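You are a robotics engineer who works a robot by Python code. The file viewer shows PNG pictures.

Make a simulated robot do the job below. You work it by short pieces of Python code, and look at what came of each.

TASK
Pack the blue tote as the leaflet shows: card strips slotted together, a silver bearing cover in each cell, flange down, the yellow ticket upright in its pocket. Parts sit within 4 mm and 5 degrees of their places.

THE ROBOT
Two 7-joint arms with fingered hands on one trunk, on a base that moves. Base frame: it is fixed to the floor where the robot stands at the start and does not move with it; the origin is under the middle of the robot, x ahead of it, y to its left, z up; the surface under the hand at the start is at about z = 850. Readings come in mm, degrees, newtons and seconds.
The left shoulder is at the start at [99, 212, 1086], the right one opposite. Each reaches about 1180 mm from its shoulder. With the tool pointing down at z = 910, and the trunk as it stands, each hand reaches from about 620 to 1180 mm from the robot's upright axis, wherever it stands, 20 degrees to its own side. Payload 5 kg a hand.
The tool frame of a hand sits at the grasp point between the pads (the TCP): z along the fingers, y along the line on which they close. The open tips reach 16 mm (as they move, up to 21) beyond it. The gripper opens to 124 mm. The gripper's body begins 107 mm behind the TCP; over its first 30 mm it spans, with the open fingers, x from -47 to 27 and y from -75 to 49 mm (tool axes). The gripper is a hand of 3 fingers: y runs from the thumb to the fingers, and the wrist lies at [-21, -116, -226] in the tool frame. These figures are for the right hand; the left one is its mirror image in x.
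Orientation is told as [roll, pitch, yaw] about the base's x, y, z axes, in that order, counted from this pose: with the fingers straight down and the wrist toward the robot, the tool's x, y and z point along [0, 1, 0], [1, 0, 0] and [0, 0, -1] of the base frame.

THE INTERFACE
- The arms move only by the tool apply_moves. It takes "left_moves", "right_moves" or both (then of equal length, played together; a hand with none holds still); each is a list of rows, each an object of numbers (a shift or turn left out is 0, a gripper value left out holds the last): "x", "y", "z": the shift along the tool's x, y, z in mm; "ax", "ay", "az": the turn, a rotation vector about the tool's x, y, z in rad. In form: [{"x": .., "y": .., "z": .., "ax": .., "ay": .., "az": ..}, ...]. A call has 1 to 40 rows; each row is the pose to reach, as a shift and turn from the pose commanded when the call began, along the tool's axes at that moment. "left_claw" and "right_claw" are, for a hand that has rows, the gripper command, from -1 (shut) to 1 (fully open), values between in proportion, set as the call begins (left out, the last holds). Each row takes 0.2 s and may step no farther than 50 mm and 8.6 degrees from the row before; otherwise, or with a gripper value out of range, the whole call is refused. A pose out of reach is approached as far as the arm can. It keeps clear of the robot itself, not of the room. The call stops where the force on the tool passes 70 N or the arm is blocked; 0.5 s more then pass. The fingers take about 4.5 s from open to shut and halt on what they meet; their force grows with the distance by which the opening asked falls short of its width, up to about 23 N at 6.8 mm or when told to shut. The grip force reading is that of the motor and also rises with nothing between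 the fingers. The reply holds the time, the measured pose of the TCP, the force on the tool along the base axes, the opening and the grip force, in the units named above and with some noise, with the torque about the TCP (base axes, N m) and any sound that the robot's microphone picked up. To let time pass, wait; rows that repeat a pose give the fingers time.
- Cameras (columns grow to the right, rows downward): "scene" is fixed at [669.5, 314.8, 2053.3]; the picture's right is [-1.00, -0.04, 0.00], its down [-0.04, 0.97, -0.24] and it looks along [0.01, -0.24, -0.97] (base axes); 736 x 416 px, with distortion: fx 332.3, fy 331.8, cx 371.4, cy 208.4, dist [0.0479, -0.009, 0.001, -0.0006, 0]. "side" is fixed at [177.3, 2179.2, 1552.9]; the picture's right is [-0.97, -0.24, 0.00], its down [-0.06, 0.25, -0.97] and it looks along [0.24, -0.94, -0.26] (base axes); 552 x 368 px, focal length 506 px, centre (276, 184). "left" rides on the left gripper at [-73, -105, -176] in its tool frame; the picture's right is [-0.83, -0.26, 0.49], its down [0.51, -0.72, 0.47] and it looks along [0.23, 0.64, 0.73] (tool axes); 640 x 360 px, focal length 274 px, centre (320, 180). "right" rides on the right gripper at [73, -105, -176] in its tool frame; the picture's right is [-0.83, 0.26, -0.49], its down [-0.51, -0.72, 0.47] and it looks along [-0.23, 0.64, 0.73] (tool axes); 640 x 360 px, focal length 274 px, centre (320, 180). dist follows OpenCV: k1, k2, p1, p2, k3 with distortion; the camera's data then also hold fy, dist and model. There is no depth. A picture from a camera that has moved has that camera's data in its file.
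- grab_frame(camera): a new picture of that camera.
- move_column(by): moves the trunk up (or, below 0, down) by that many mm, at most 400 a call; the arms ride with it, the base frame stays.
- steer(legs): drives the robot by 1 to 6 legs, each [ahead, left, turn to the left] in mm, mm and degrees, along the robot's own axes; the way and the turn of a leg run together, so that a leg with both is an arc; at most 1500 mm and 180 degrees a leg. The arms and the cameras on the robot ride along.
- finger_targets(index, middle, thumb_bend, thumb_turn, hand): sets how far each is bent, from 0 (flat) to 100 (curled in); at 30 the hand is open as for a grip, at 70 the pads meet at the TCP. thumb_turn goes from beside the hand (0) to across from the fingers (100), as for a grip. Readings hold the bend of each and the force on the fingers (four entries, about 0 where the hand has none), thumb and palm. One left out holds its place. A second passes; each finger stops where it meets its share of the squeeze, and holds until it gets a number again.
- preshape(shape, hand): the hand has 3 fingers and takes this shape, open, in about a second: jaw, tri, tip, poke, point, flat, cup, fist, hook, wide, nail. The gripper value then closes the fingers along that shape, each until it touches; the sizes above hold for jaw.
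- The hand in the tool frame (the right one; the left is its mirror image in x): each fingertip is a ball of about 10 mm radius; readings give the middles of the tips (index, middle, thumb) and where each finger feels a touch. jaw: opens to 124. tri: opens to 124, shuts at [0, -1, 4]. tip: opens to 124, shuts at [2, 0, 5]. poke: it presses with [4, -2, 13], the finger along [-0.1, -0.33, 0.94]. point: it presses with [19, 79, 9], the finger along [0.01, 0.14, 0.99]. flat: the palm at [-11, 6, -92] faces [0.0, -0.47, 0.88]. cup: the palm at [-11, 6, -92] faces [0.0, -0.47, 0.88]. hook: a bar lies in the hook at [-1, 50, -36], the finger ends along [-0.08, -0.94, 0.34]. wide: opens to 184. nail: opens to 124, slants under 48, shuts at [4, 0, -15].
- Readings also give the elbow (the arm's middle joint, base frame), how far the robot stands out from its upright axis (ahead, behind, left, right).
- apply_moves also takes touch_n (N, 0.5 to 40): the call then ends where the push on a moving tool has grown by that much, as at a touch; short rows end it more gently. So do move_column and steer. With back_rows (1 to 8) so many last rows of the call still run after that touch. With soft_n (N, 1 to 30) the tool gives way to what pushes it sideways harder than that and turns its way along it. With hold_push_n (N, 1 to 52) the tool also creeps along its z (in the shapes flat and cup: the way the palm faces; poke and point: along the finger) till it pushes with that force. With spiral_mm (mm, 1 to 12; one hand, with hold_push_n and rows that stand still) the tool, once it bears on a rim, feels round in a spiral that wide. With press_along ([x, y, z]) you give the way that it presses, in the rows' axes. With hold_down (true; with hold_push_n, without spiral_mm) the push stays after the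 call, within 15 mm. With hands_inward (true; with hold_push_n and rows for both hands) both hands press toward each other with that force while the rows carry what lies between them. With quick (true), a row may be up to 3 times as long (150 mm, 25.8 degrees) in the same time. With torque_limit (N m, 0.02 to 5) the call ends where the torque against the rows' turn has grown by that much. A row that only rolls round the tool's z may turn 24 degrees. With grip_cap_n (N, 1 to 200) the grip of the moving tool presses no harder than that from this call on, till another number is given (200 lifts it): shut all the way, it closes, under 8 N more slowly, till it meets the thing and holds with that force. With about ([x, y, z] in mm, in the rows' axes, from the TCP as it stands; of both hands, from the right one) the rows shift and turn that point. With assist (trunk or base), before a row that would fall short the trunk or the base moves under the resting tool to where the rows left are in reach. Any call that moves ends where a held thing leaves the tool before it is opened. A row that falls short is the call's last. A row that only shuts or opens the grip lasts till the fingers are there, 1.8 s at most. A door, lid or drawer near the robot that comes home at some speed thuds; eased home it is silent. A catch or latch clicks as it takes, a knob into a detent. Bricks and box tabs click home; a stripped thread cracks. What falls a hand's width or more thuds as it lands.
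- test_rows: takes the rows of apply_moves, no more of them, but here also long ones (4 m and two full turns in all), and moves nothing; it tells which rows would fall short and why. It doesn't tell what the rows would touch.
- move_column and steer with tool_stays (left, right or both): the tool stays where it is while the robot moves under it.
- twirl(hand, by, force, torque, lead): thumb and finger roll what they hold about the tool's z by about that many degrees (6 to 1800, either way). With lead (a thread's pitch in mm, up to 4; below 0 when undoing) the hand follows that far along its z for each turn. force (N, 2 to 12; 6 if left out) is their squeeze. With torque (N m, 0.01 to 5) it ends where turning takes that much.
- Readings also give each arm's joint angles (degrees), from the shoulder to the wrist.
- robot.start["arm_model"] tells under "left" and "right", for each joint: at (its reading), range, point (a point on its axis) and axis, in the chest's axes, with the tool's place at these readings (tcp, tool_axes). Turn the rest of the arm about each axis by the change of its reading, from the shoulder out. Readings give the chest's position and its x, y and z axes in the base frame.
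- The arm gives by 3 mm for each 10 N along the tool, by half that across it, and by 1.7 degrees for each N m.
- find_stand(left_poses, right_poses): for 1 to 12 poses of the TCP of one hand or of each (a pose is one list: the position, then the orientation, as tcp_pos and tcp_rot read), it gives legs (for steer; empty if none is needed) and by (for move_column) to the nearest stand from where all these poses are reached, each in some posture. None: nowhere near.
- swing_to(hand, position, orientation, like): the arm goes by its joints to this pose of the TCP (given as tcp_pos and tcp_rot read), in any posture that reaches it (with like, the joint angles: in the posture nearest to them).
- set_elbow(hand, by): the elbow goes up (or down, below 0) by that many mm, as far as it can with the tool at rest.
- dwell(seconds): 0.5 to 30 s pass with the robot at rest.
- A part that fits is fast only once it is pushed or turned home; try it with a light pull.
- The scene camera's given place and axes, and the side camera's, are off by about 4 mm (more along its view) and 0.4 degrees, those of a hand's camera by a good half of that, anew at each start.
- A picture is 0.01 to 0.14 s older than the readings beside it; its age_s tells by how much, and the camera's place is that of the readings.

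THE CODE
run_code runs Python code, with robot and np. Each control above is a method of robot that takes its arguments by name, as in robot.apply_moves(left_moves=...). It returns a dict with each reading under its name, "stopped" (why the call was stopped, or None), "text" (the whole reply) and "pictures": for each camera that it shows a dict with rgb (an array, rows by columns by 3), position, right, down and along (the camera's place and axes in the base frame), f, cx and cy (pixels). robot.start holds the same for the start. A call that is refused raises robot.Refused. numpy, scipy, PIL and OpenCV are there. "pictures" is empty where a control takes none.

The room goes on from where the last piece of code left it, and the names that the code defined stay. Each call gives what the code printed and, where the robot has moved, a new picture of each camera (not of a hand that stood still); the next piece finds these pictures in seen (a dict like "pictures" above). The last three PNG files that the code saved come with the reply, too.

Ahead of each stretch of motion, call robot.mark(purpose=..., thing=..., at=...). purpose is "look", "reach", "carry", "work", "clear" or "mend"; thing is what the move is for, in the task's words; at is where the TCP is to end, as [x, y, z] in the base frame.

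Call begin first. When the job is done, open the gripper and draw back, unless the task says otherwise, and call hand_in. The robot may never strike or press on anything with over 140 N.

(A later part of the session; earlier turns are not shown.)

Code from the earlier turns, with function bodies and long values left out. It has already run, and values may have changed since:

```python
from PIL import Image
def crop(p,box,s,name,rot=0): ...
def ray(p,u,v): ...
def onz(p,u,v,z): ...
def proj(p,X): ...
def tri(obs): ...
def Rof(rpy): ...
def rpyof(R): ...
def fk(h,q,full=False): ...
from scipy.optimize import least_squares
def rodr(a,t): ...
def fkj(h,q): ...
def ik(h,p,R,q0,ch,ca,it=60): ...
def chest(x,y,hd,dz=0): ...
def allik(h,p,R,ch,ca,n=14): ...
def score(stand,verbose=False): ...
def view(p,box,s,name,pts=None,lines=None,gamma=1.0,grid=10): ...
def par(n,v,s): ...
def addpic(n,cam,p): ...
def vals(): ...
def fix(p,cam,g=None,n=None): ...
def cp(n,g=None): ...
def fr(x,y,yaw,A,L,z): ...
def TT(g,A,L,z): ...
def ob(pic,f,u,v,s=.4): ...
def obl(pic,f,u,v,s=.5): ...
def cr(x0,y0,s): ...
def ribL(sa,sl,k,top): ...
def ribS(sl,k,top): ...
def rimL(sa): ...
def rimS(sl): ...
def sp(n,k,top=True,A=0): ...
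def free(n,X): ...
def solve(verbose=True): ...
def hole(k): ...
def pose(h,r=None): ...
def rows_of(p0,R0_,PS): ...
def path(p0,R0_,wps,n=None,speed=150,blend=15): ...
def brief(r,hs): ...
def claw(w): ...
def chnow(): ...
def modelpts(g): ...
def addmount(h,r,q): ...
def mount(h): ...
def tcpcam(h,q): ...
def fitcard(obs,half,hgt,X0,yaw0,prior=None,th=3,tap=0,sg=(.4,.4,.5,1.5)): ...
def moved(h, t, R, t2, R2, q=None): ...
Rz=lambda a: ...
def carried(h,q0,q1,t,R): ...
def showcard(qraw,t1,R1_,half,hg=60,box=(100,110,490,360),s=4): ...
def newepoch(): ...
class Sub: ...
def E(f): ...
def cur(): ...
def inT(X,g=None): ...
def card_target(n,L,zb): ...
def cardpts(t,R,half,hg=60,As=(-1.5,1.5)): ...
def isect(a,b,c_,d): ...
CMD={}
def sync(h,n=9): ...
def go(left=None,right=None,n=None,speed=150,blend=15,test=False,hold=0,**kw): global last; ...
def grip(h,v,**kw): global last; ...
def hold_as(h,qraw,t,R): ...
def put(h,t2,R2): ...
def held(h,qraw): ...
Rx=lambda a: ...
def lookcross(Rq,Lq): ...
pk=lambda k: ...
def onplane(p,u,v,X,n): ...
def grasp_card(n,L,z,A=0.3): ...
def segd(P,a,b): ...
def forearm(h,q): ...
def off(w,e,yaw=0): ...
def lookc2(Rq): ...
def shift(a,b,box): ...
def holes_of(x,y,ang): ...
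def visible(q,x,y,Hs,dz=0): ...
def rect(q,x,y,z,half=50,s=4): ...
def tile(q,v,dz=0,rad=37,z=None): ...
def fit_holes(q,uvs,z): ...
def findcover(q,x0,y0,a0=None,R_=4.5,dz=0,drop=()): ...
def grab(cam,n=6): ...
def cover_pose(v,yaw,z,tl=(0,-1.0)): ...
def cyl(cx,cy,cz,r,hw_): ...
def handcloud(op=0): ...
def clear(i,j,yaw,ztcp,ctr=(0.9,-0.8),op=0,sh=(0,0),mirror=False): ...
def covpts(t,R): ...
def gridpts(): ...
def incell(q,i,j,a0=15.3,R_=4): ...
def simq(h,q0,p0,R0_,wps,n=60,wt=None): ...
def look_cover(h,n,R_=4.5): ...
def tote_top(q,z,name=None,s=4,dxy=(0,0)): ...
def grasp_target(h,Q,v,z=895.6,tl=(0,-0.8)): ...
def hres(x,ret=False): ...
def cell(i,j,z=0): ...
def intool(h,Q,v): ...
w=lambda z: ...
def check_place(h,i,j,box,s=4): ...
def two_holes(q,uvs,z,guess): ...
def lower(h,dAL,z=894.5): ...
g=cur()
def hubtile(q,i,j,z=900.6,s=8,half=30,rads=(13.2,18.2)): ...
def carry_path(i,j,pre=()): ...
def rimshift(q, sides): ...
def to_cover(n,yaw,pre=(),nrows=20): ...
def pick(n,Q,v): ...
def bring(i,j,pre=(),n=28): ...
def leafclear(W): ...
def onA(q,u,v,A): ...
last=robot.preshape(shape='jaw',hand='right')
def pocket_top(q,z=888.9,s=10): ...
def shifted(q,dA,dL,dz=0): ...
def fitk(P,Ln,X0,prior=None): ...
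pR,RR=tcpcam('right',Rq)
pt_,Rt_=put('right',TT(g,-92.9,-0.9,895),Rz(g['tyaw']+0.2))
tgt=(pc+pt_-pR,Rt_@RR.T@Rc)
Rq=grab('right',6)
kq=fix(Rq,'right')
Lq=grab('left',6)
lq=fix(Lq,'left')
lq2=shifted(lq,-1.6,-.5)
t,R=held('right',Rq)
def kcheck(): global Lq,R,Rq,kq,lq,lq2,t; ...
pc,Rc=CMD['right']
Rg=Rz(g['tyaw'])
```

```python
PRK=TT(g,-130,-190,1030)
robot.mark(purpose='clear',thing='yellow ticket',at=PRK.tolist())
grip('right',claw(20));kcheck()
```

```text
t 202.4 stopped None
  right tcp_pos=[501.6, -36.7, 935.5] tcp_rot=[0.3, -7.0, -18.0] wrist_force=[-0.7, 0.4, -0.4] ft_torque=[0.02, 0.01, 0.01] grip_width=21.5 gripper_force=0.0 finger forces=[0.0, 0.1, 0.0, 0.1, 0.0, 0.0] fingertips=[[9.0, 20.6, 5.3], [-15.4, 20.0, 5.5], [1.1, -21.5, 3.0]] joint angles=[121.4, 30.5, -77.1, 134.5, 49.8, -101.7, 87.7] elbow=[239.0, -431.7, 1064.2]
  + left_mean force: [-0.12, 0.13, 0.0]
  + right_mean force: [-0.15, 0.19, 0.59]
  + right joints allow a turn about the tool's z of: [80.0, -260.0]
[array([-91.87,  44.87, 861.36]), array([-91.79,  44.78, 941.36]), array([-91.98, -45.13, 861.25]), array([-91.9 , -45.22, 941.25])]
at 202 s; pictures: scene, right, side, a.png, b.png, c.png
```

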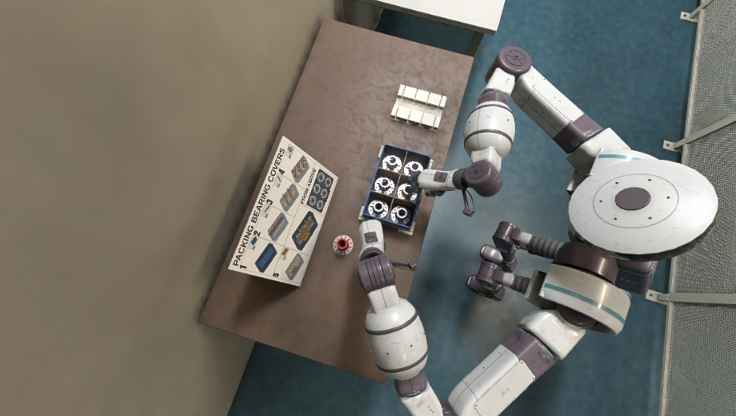

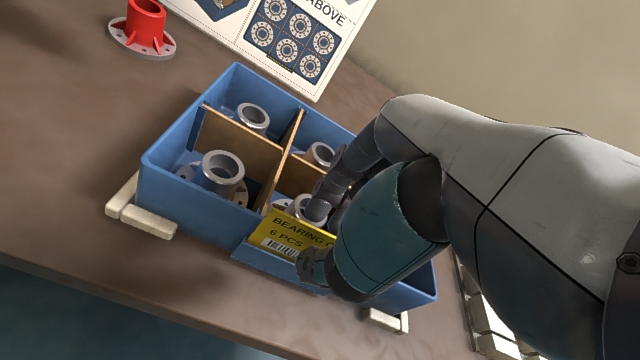

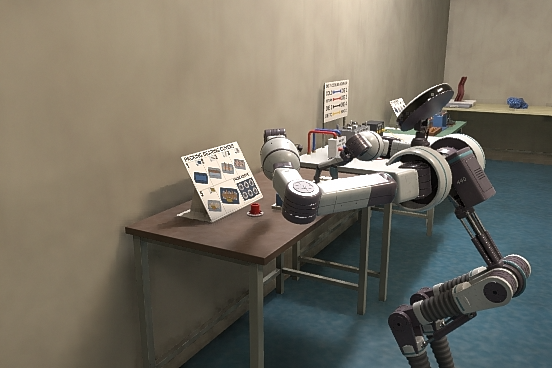

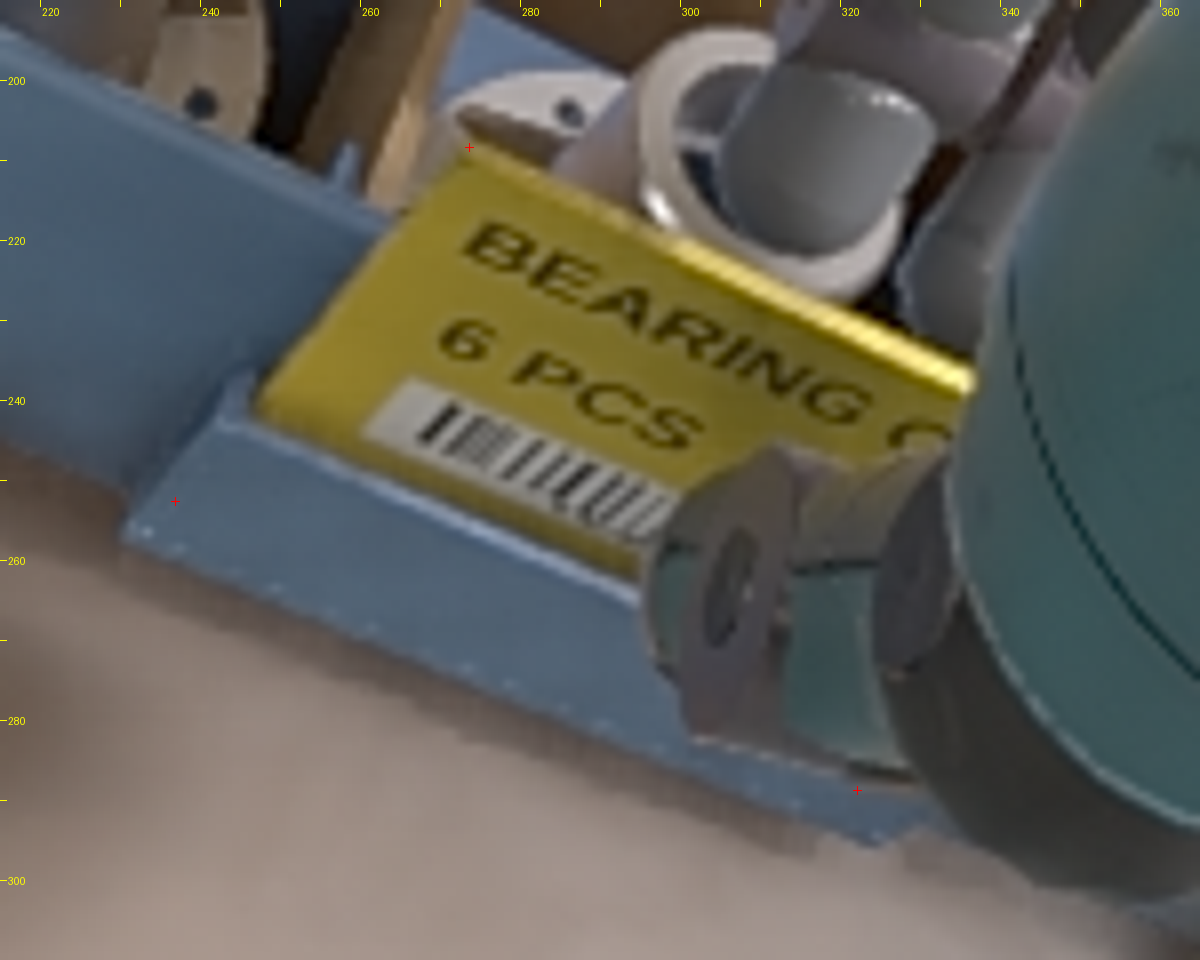

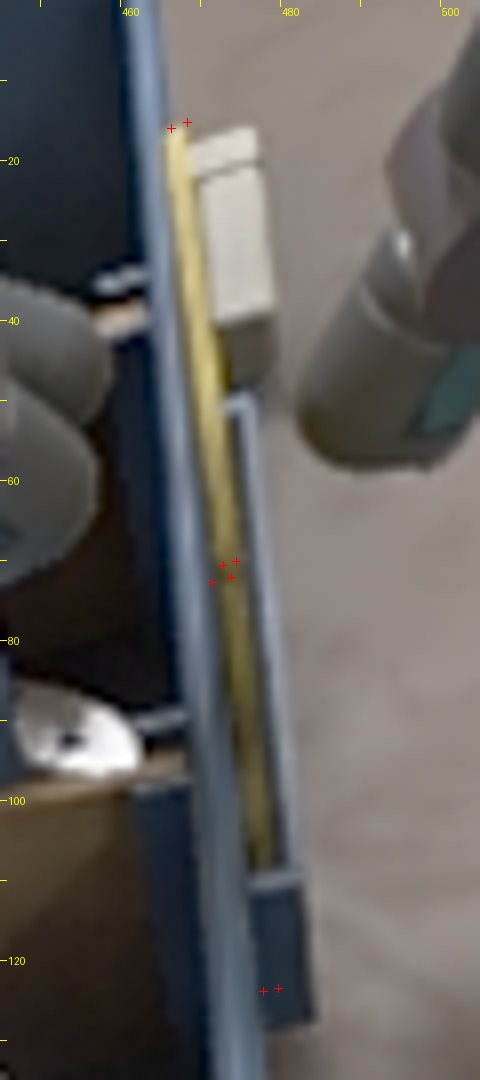

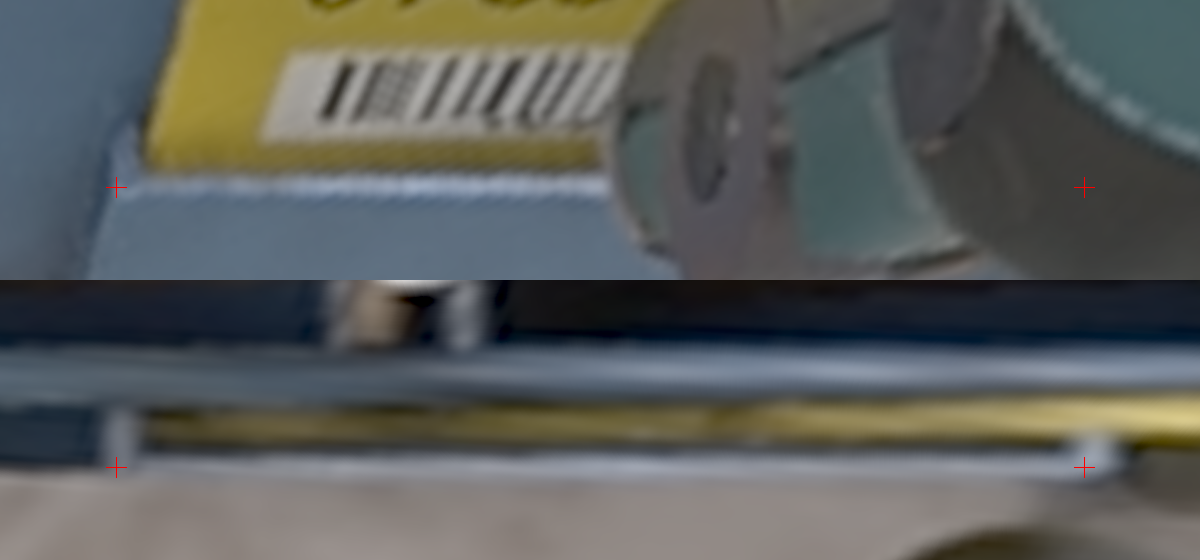

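```python
Image.fromarray(np.vstack([np.hstack([hubtile(lq,i,j,s=7) for j in(1,0,-1)]) for i in(1,-1)])).save('a.png')
tote_top(lq,919.0,'b.png');tote_top(lq,913.6,'c.png');print(rimshift(lq,[(0,1),(1,-1),(0,-1)]))
```

```text
{(0, 1): (np.float64(3.1), np.float64(0.2), 59), (1, -1): (np.float64(-1.7), np.float64(0.4), 20), (0, -1): (np.float64(2.0), np.float64(0.8), 10)}
at 202 s; pictures: a.png, b.png, c.png
```

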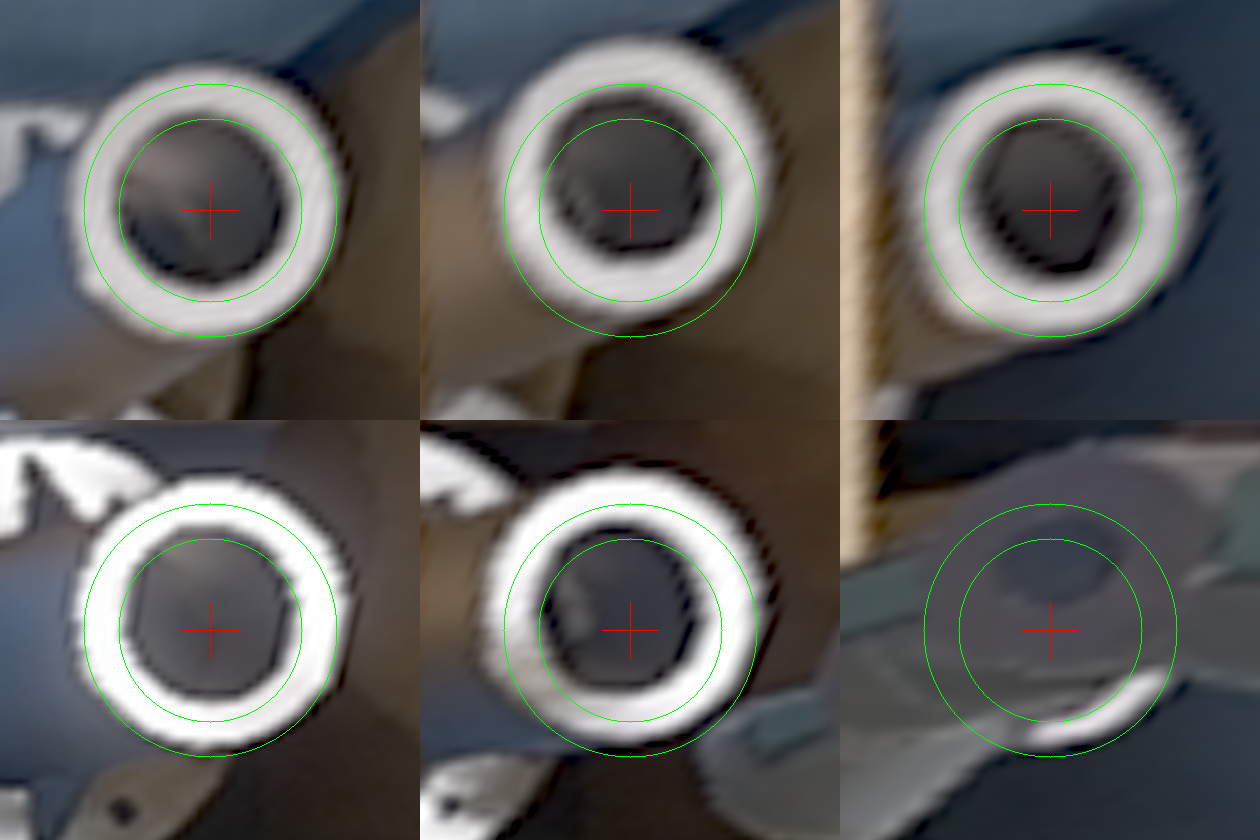

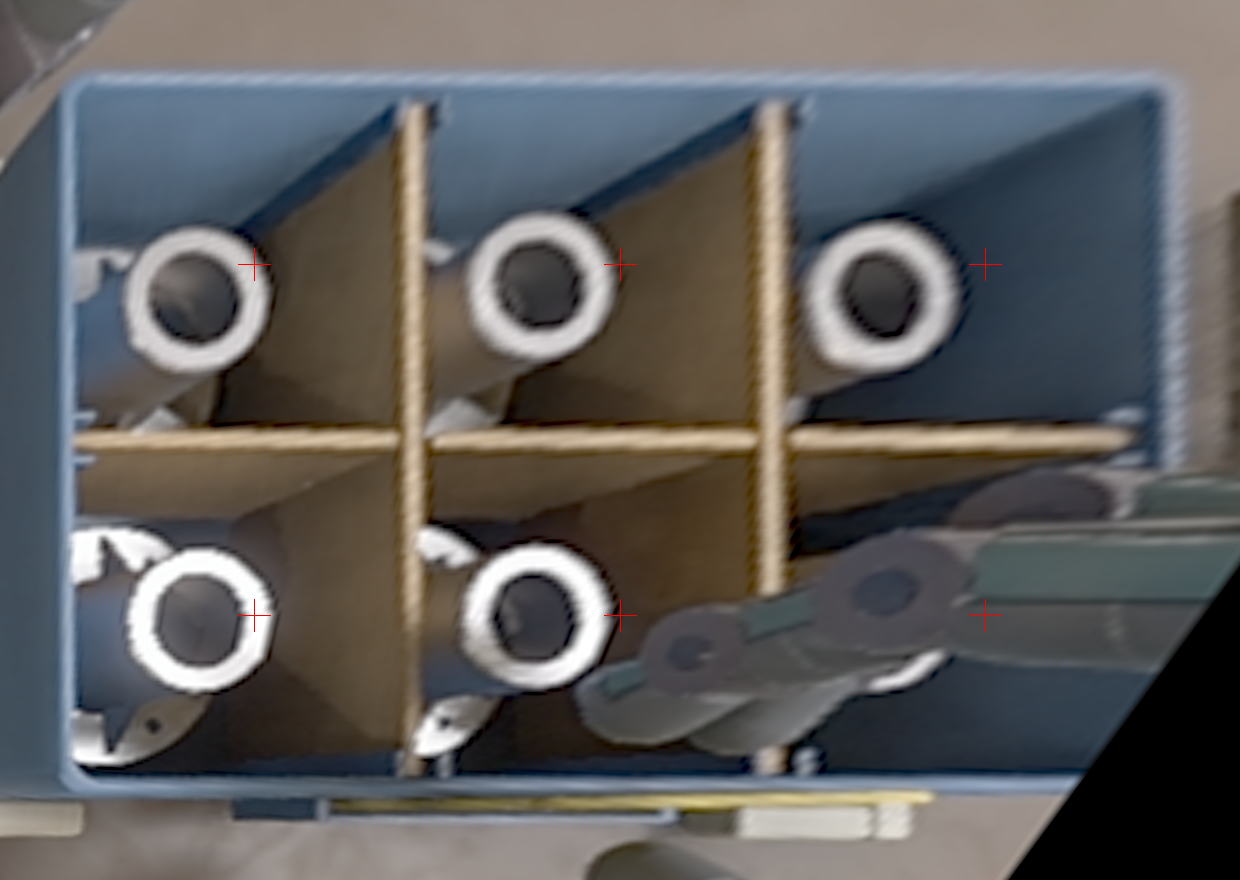

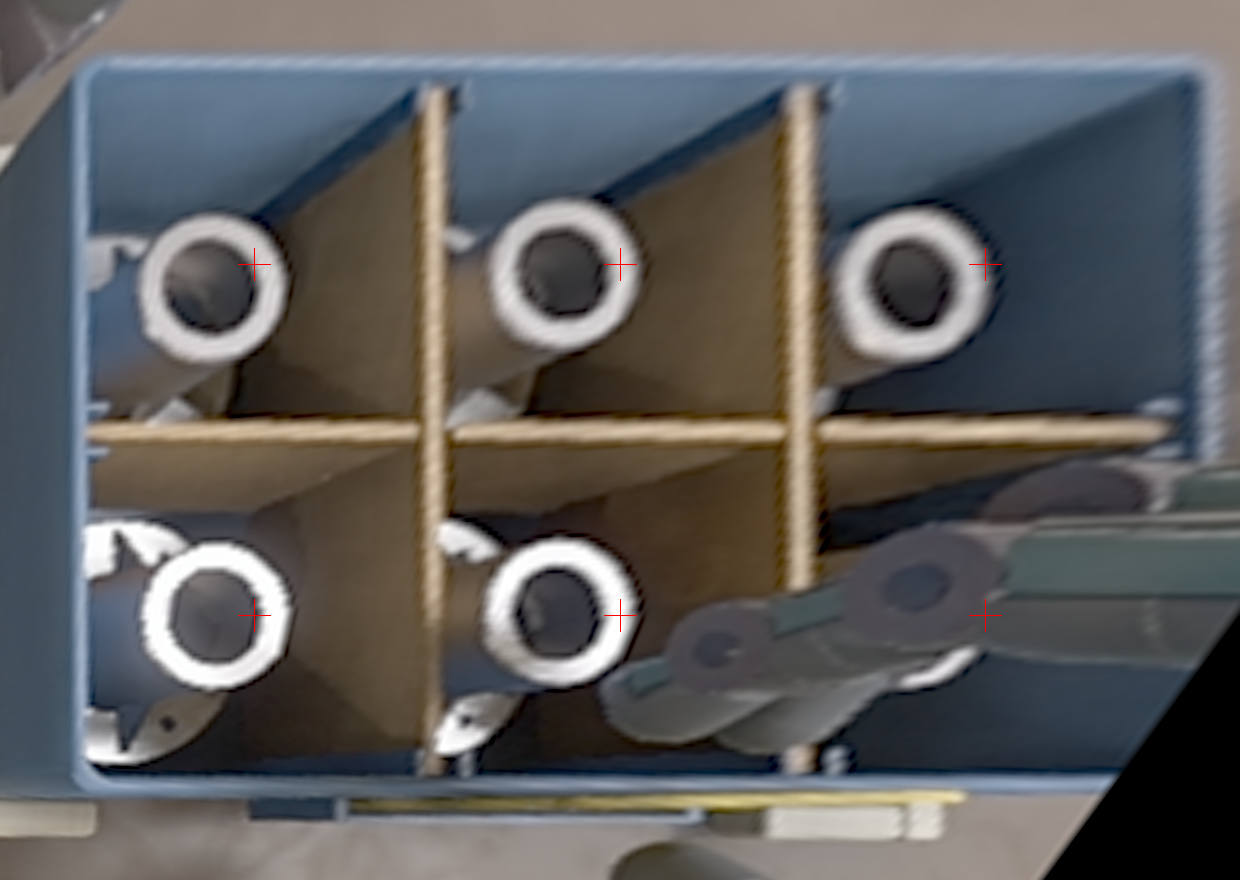

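```python
pc,Rc=CMD['right'];PRK=TT(g,-100,-190,1040);PL=TT(g,20,290,1040)
WR=[(pc+[0,0,55],None),(PRK,None)];WL=[(PL,None)]
for h,W in(('right',WR),('left',WL)):
    q2,els,e_=simq(h,last[h+'_joint angles'],*CMD[h],W);print(q2,els[:,2].min(),e_);assert e_<1
print(leafclear(WL))
robot.mark(purpose='clear',thing='yellow ticket',at=PRK.tolist())
go(right=WR,left=WL,n=14,blend=12,right_claw=1,left_claw=1)
S=grab('scene',8);tote_top(fix(S,'scene'),900.6,'a.png')
Rq=grab('right',6);Lq=grab('left',6)
Image.fromarray(Rq['rgb']).resize((1280,720),Image.LANCZOS).save('b.png');view(fix(Lq,'left'),(300,0,520,200),5,'c.png',gamma=.7)
```

```text
[124.82  56.15 -63.08 135.34  66.4  -92.86  66.65] 1062.6723146354118 4.370881549993191e-09
[121.06  76.03 -61.63 111.77 105.83 -76.08 -12.09] 1078.8751525419104 8.93217465205349e-10
(np.float64(182.39553506761047), (np.float64(668.0), np.float64(150.0), np.float64(985.0)))
t 205.6 stopped None
  left tcp_pos=[680.8, 213.5, 1039.3] tcp_rot=[0.1, -0.1, -74.9] wrist_force=[0.1, 0.0, -0.5] ft_torque=[-0.04, -0.02, 0.0] grip_width=111.6 gripper_force=0.0 finger forces=[0.0, 0.0, 0.1, 0.1, 0.0, 0.0] fingertips=[[0.4, 70.9, 2.9], [11.1, -3.9, -56.9], [0.1, -72.4, 2.6]] joint angles=[120.1, 76.1, -60.9, 112.0, 105.5, -75.8, -12.0] elbow=[451.2, 674.1, 1093.2]
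  right tcp_pos=[442.7, -220.0, 1039.6] tcp_rot=[0.5, -7.0, -17.9] wrist_force=[-0.2, -0.4, 0.8] ft_torque=[0.01, 0.04, -0.02] grip_width=119.0 gripper_force=0.1 finger forces=[0.0, 0.0, 0.0, 0.1, 0.1, 0.0] fingertips=[[9.5, 70.4, 4.2], [-15.9, 70.7, 4.8], [0.1, -71.5, 2.5]] joint angles=[128.2, 57.4, -67.1, 135.5, 67.3, -90.5, 67.5] elbow=[36.3, -526.1, 1115.4]
  + left joints allow a turn about the tool's z of: [140.0, -150.0]
  + right joints allow a turn about the tool's z of: [100.0, -230.0]
  err [ 0.48 -0.79 -0.7 ] [-0.07 -0.12  0.1 ]
  err [-0.69  0.07 -0.4 ] [0.27 0.04 0.16]
at 209 s; pictures: scene, right, left, side, a.png, b.png, c.png
```

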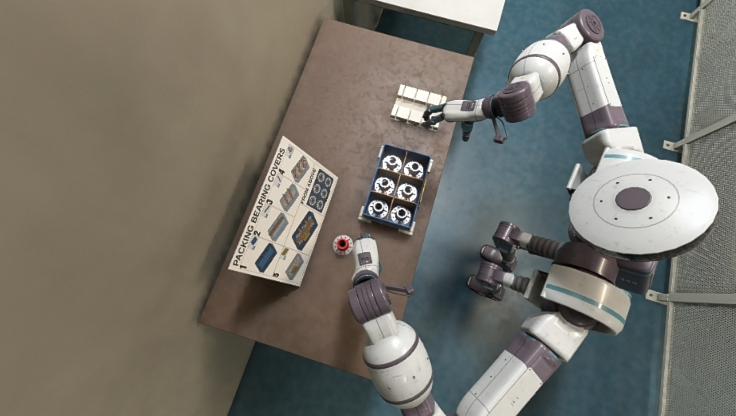

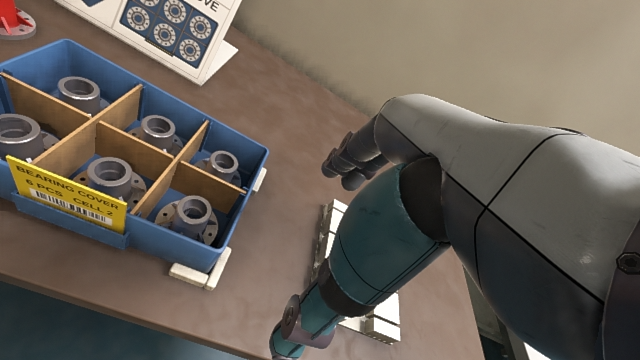

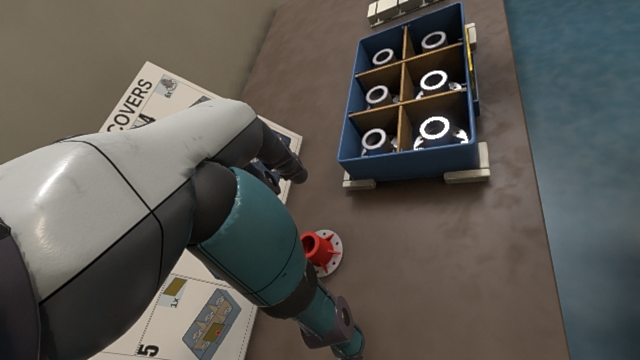

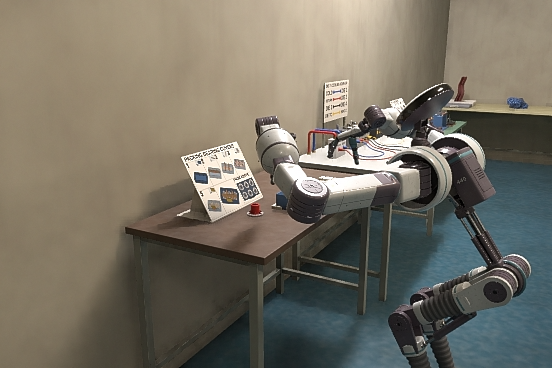

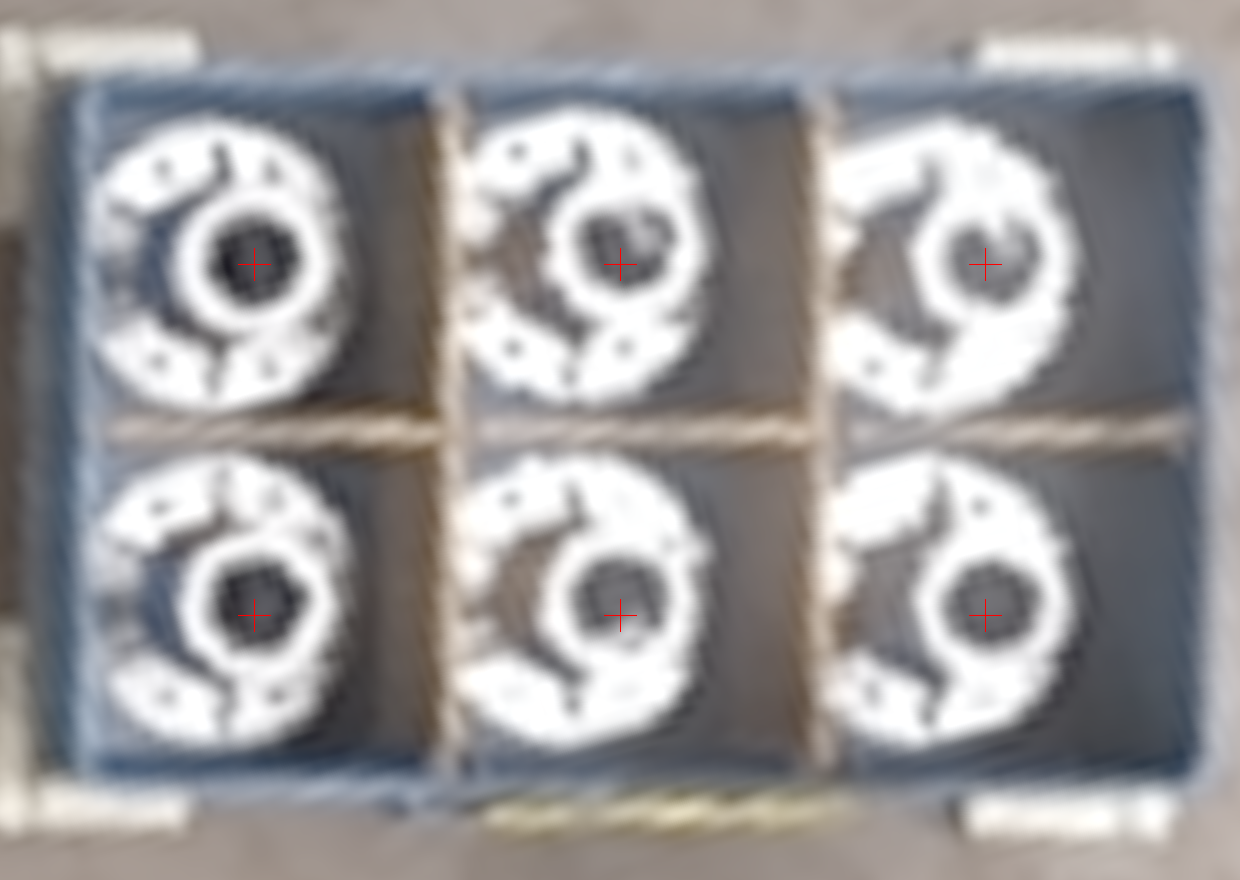

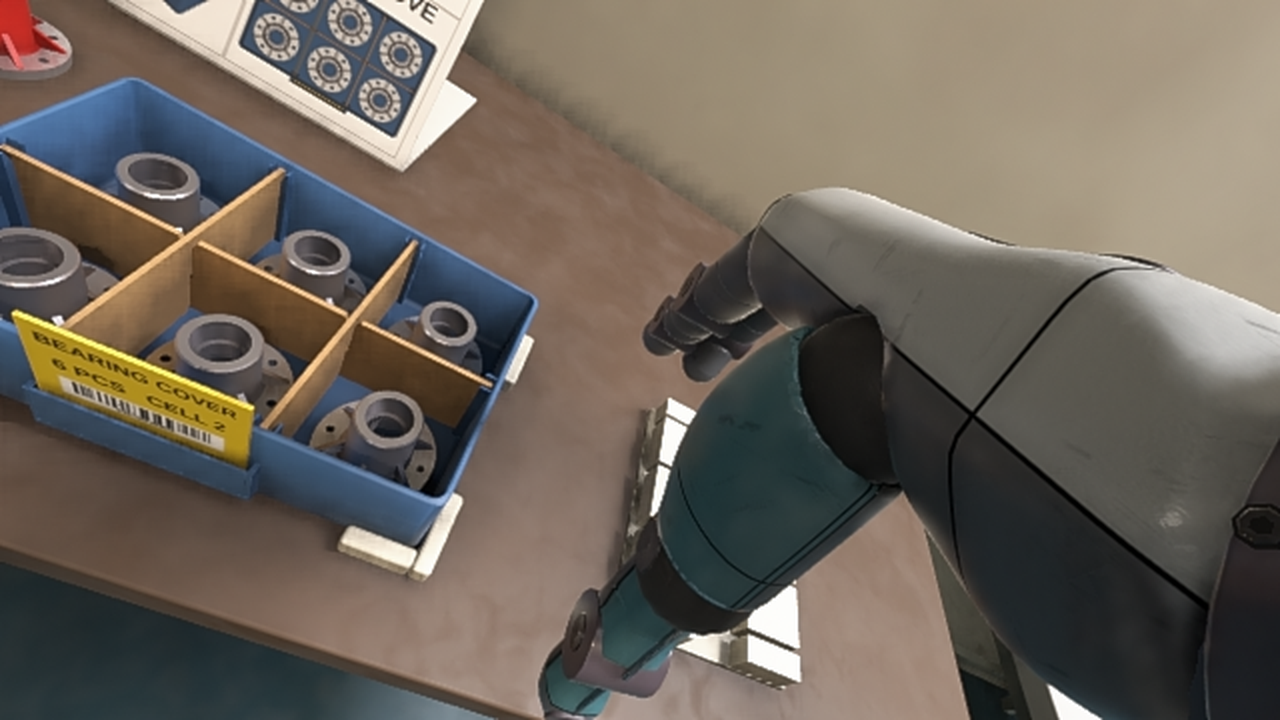

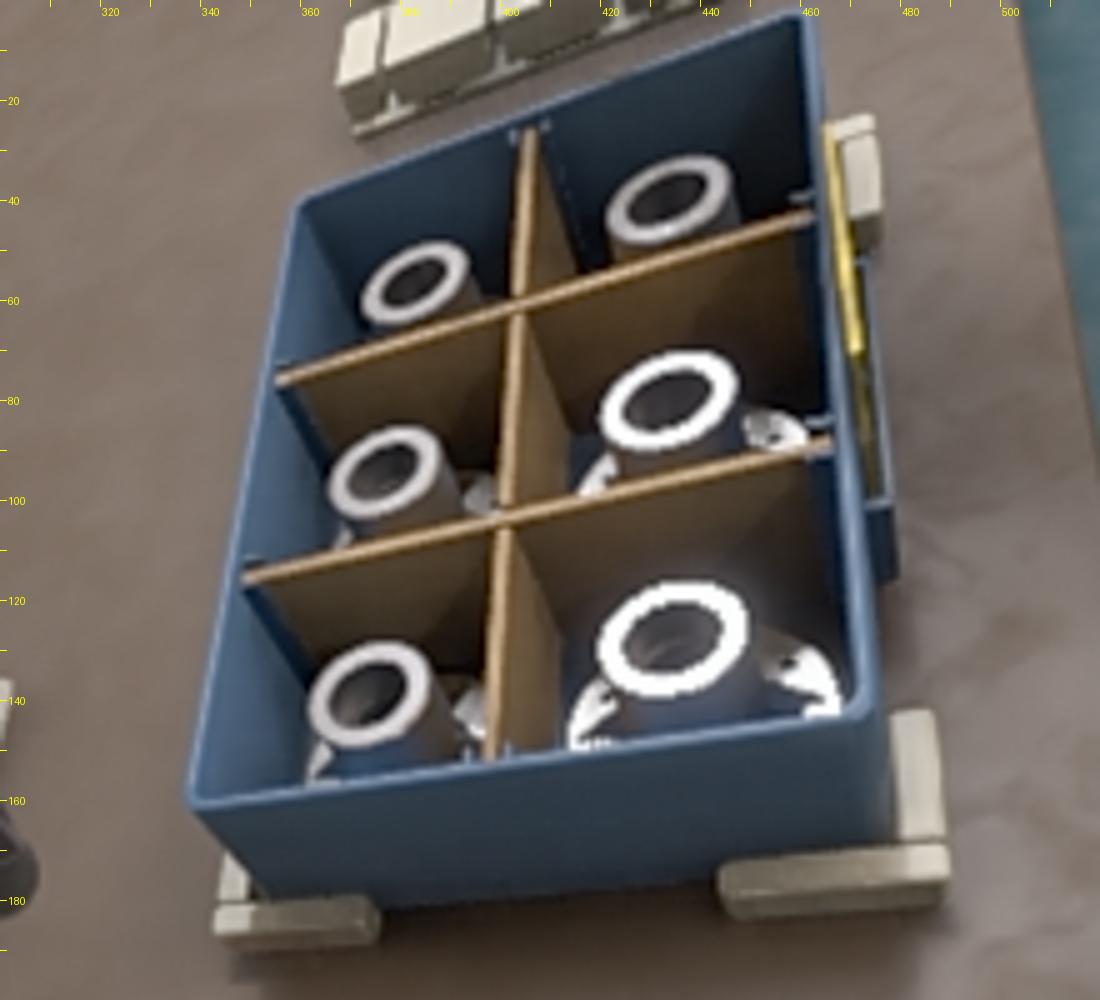

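```python
kq=fix(Rq,'right');lq=fix(Lq,'left')
def ray(q,u,v):
    d=onz(q,u,v,0).ravel()-q['position'];return np.array(q['position']),d/np.linalg.norm(d)
def tr2(rs):
    A=sum(np.eye(3)-np.outer(d,d) for p,d in rs);b=sum((np.eye(3)-np.outer(d,d))@p for p,d in rs);return np.linalg.solve(A,b)
print('ticket top left',inT(tr2([ray(kq,7,156),ray(lq,471.2,70.3)])),'top right',inT(tr2([ray(kq,126.3,202.5),ray(lq,465.8,25)])))
a0=robot.start['pictures']['scene']['rgb'];a1=S['rgb']
Image.fromarray(np.hstack([a0[10:400,190:480],a1[10:400,190:480]])).resize((1450,975),Image.LANCZOS).save('a.png')
Image.fromarray(np.vstack([np.hstack([hubtile(kq,i,j,s=6) for j in(1,0,-1)]) for i in(1,-1)])).save('b.png');print(rimshift(kq,[(0,1),(1,1),(1,-1)]))
```

```text
Traceback (most recent call last):
  File "code2", line 21, in onz
    o,d=ray(p,u,v); return o+d*(z-o[2])/d[2]
        ~~~^^^^^^^
  File "code107", line 3, in ray
    d=onz(q,u,v,0).ravel()-q['position'];return np.array(q['position']),d/np.linalg.norm(d)
      ~~~^^^^^^^^^
  File "code2", line 21, in onz
    o,d=ray(p,u,v); return o+d*(z-o[2])/d[2]
        ~~~^^^^^^^
  File "code107", line 3, in ray
    d=onz(q,u,v,0).ravel()-q['position'];return np.array(q['position']),d/np.linalg.norm(d)
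      ~~~^^^^^^^^^
RecursionError: maximum recursion depth exceeded
at 209 s; pictures: none, as the robot has not moved
```

```python
def tr2(obs): return least_squares(lambda X:np.concatenate([proj(q,X)[0]-uv for q,uv in obs]),TT(g,-92,0,940)).x
print('ticket top left',inT(tr2([(kq,(7,156)),(lq,(471.2,70.3))])),'top right',inT(tr2([(kq,(126.3,202.5)),(lq,(465.8,25))])))
a0=robot.start['pictures']['scene']['rgb'];a1=S['rgb']
Image.fromarray(np.hstack([a0[10:400,190:480],a1[10:400,190:480]])).resize((1450,975),Image.LANCZOS).save('a.png')
Image.fromarray(np.vstack([np.hstack([hubtile(kq,i,j,s=6) for j in(1,0,-1)]) for i in(1,-1)])).save('b.png');print(rimshift(kq,[(0,1),(1,1),(1,-1)]))
```

```text
ticket top left [-91.83  45.58 941.22] top right [-89.5  -43.92 942.25]
{(0, 1): (np.float64(3.1), np.float64(0.2), 38), (1, 1): (np.float64(0.4), np.float64(0.1), 13), (1, -1): (np.float64(-3.5), np.float64(0.3), 25)}
at 209 s; pictures: a.png, b.png
```

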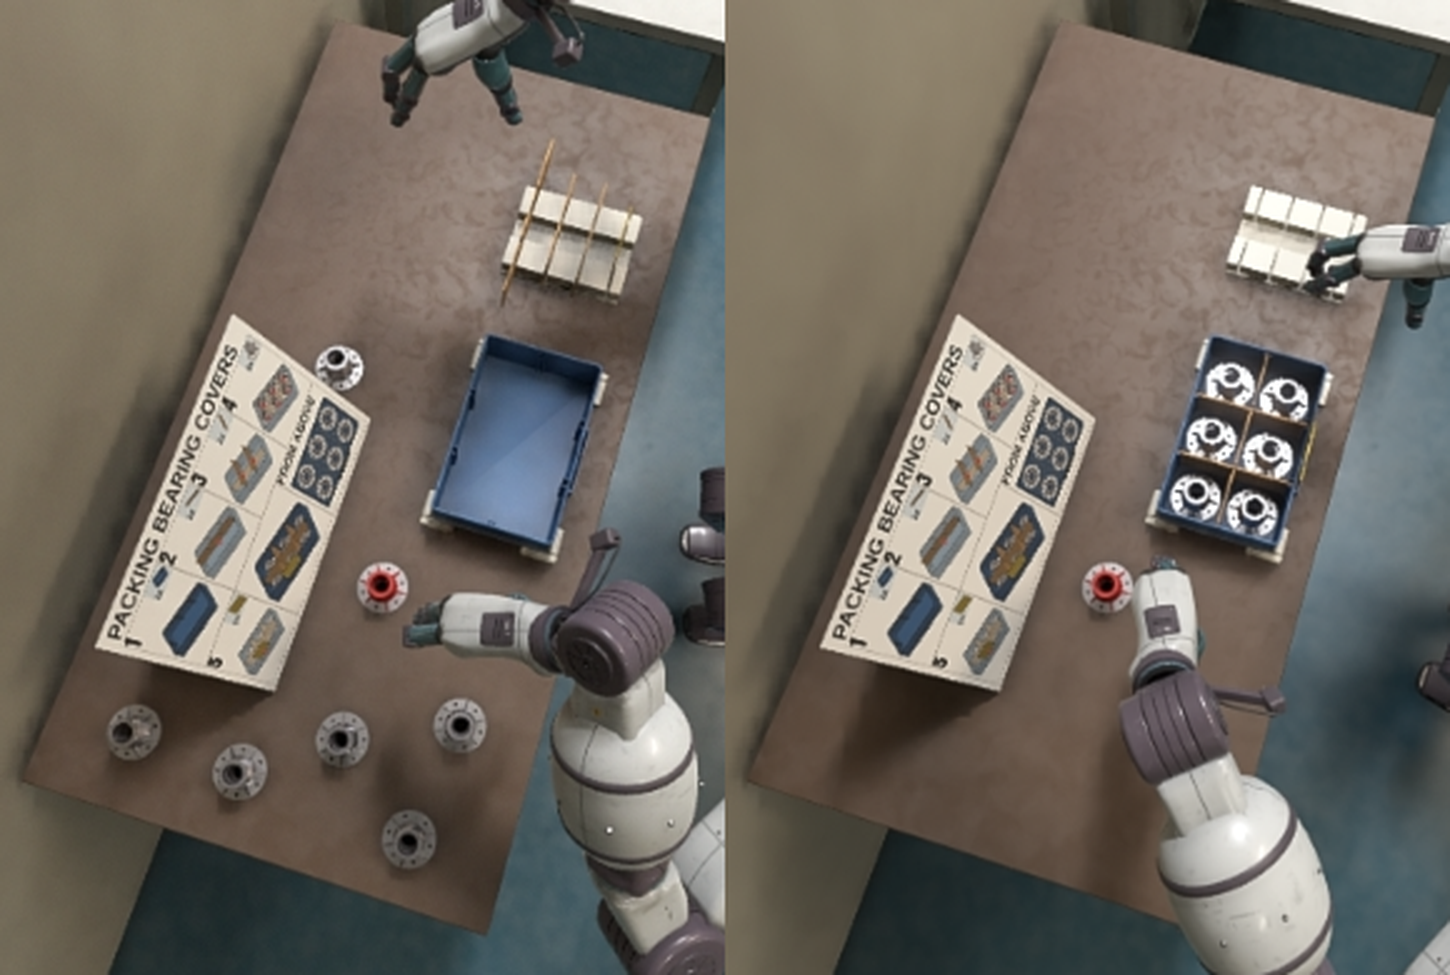

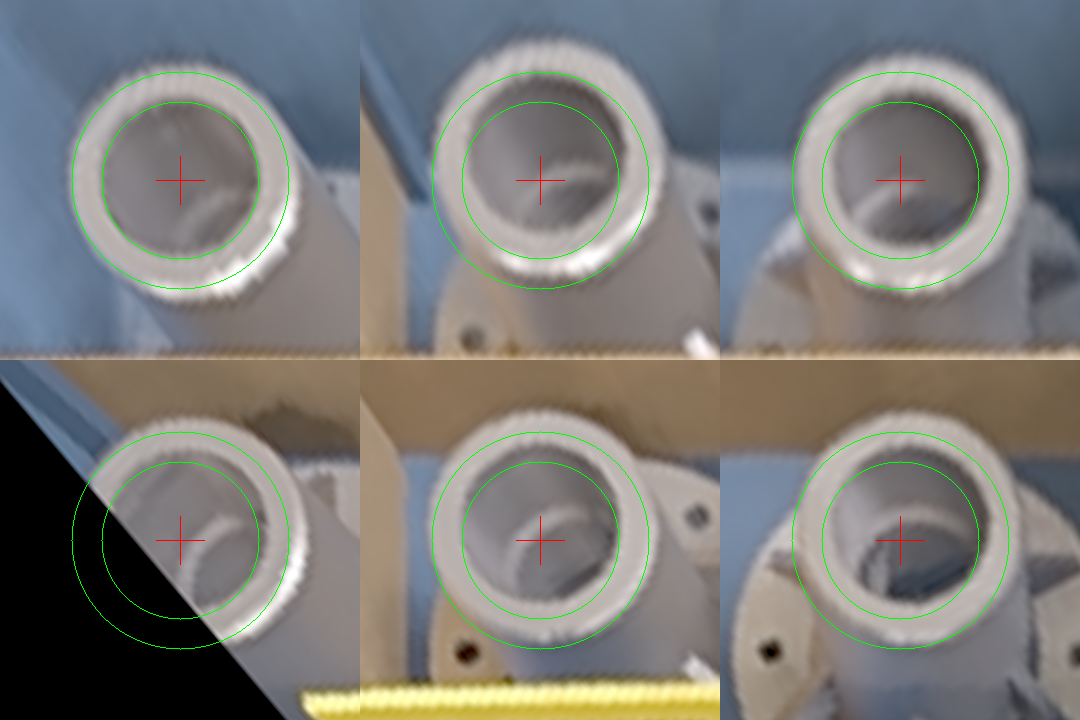

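Request:
hand_in()

```text
Handed in.
```

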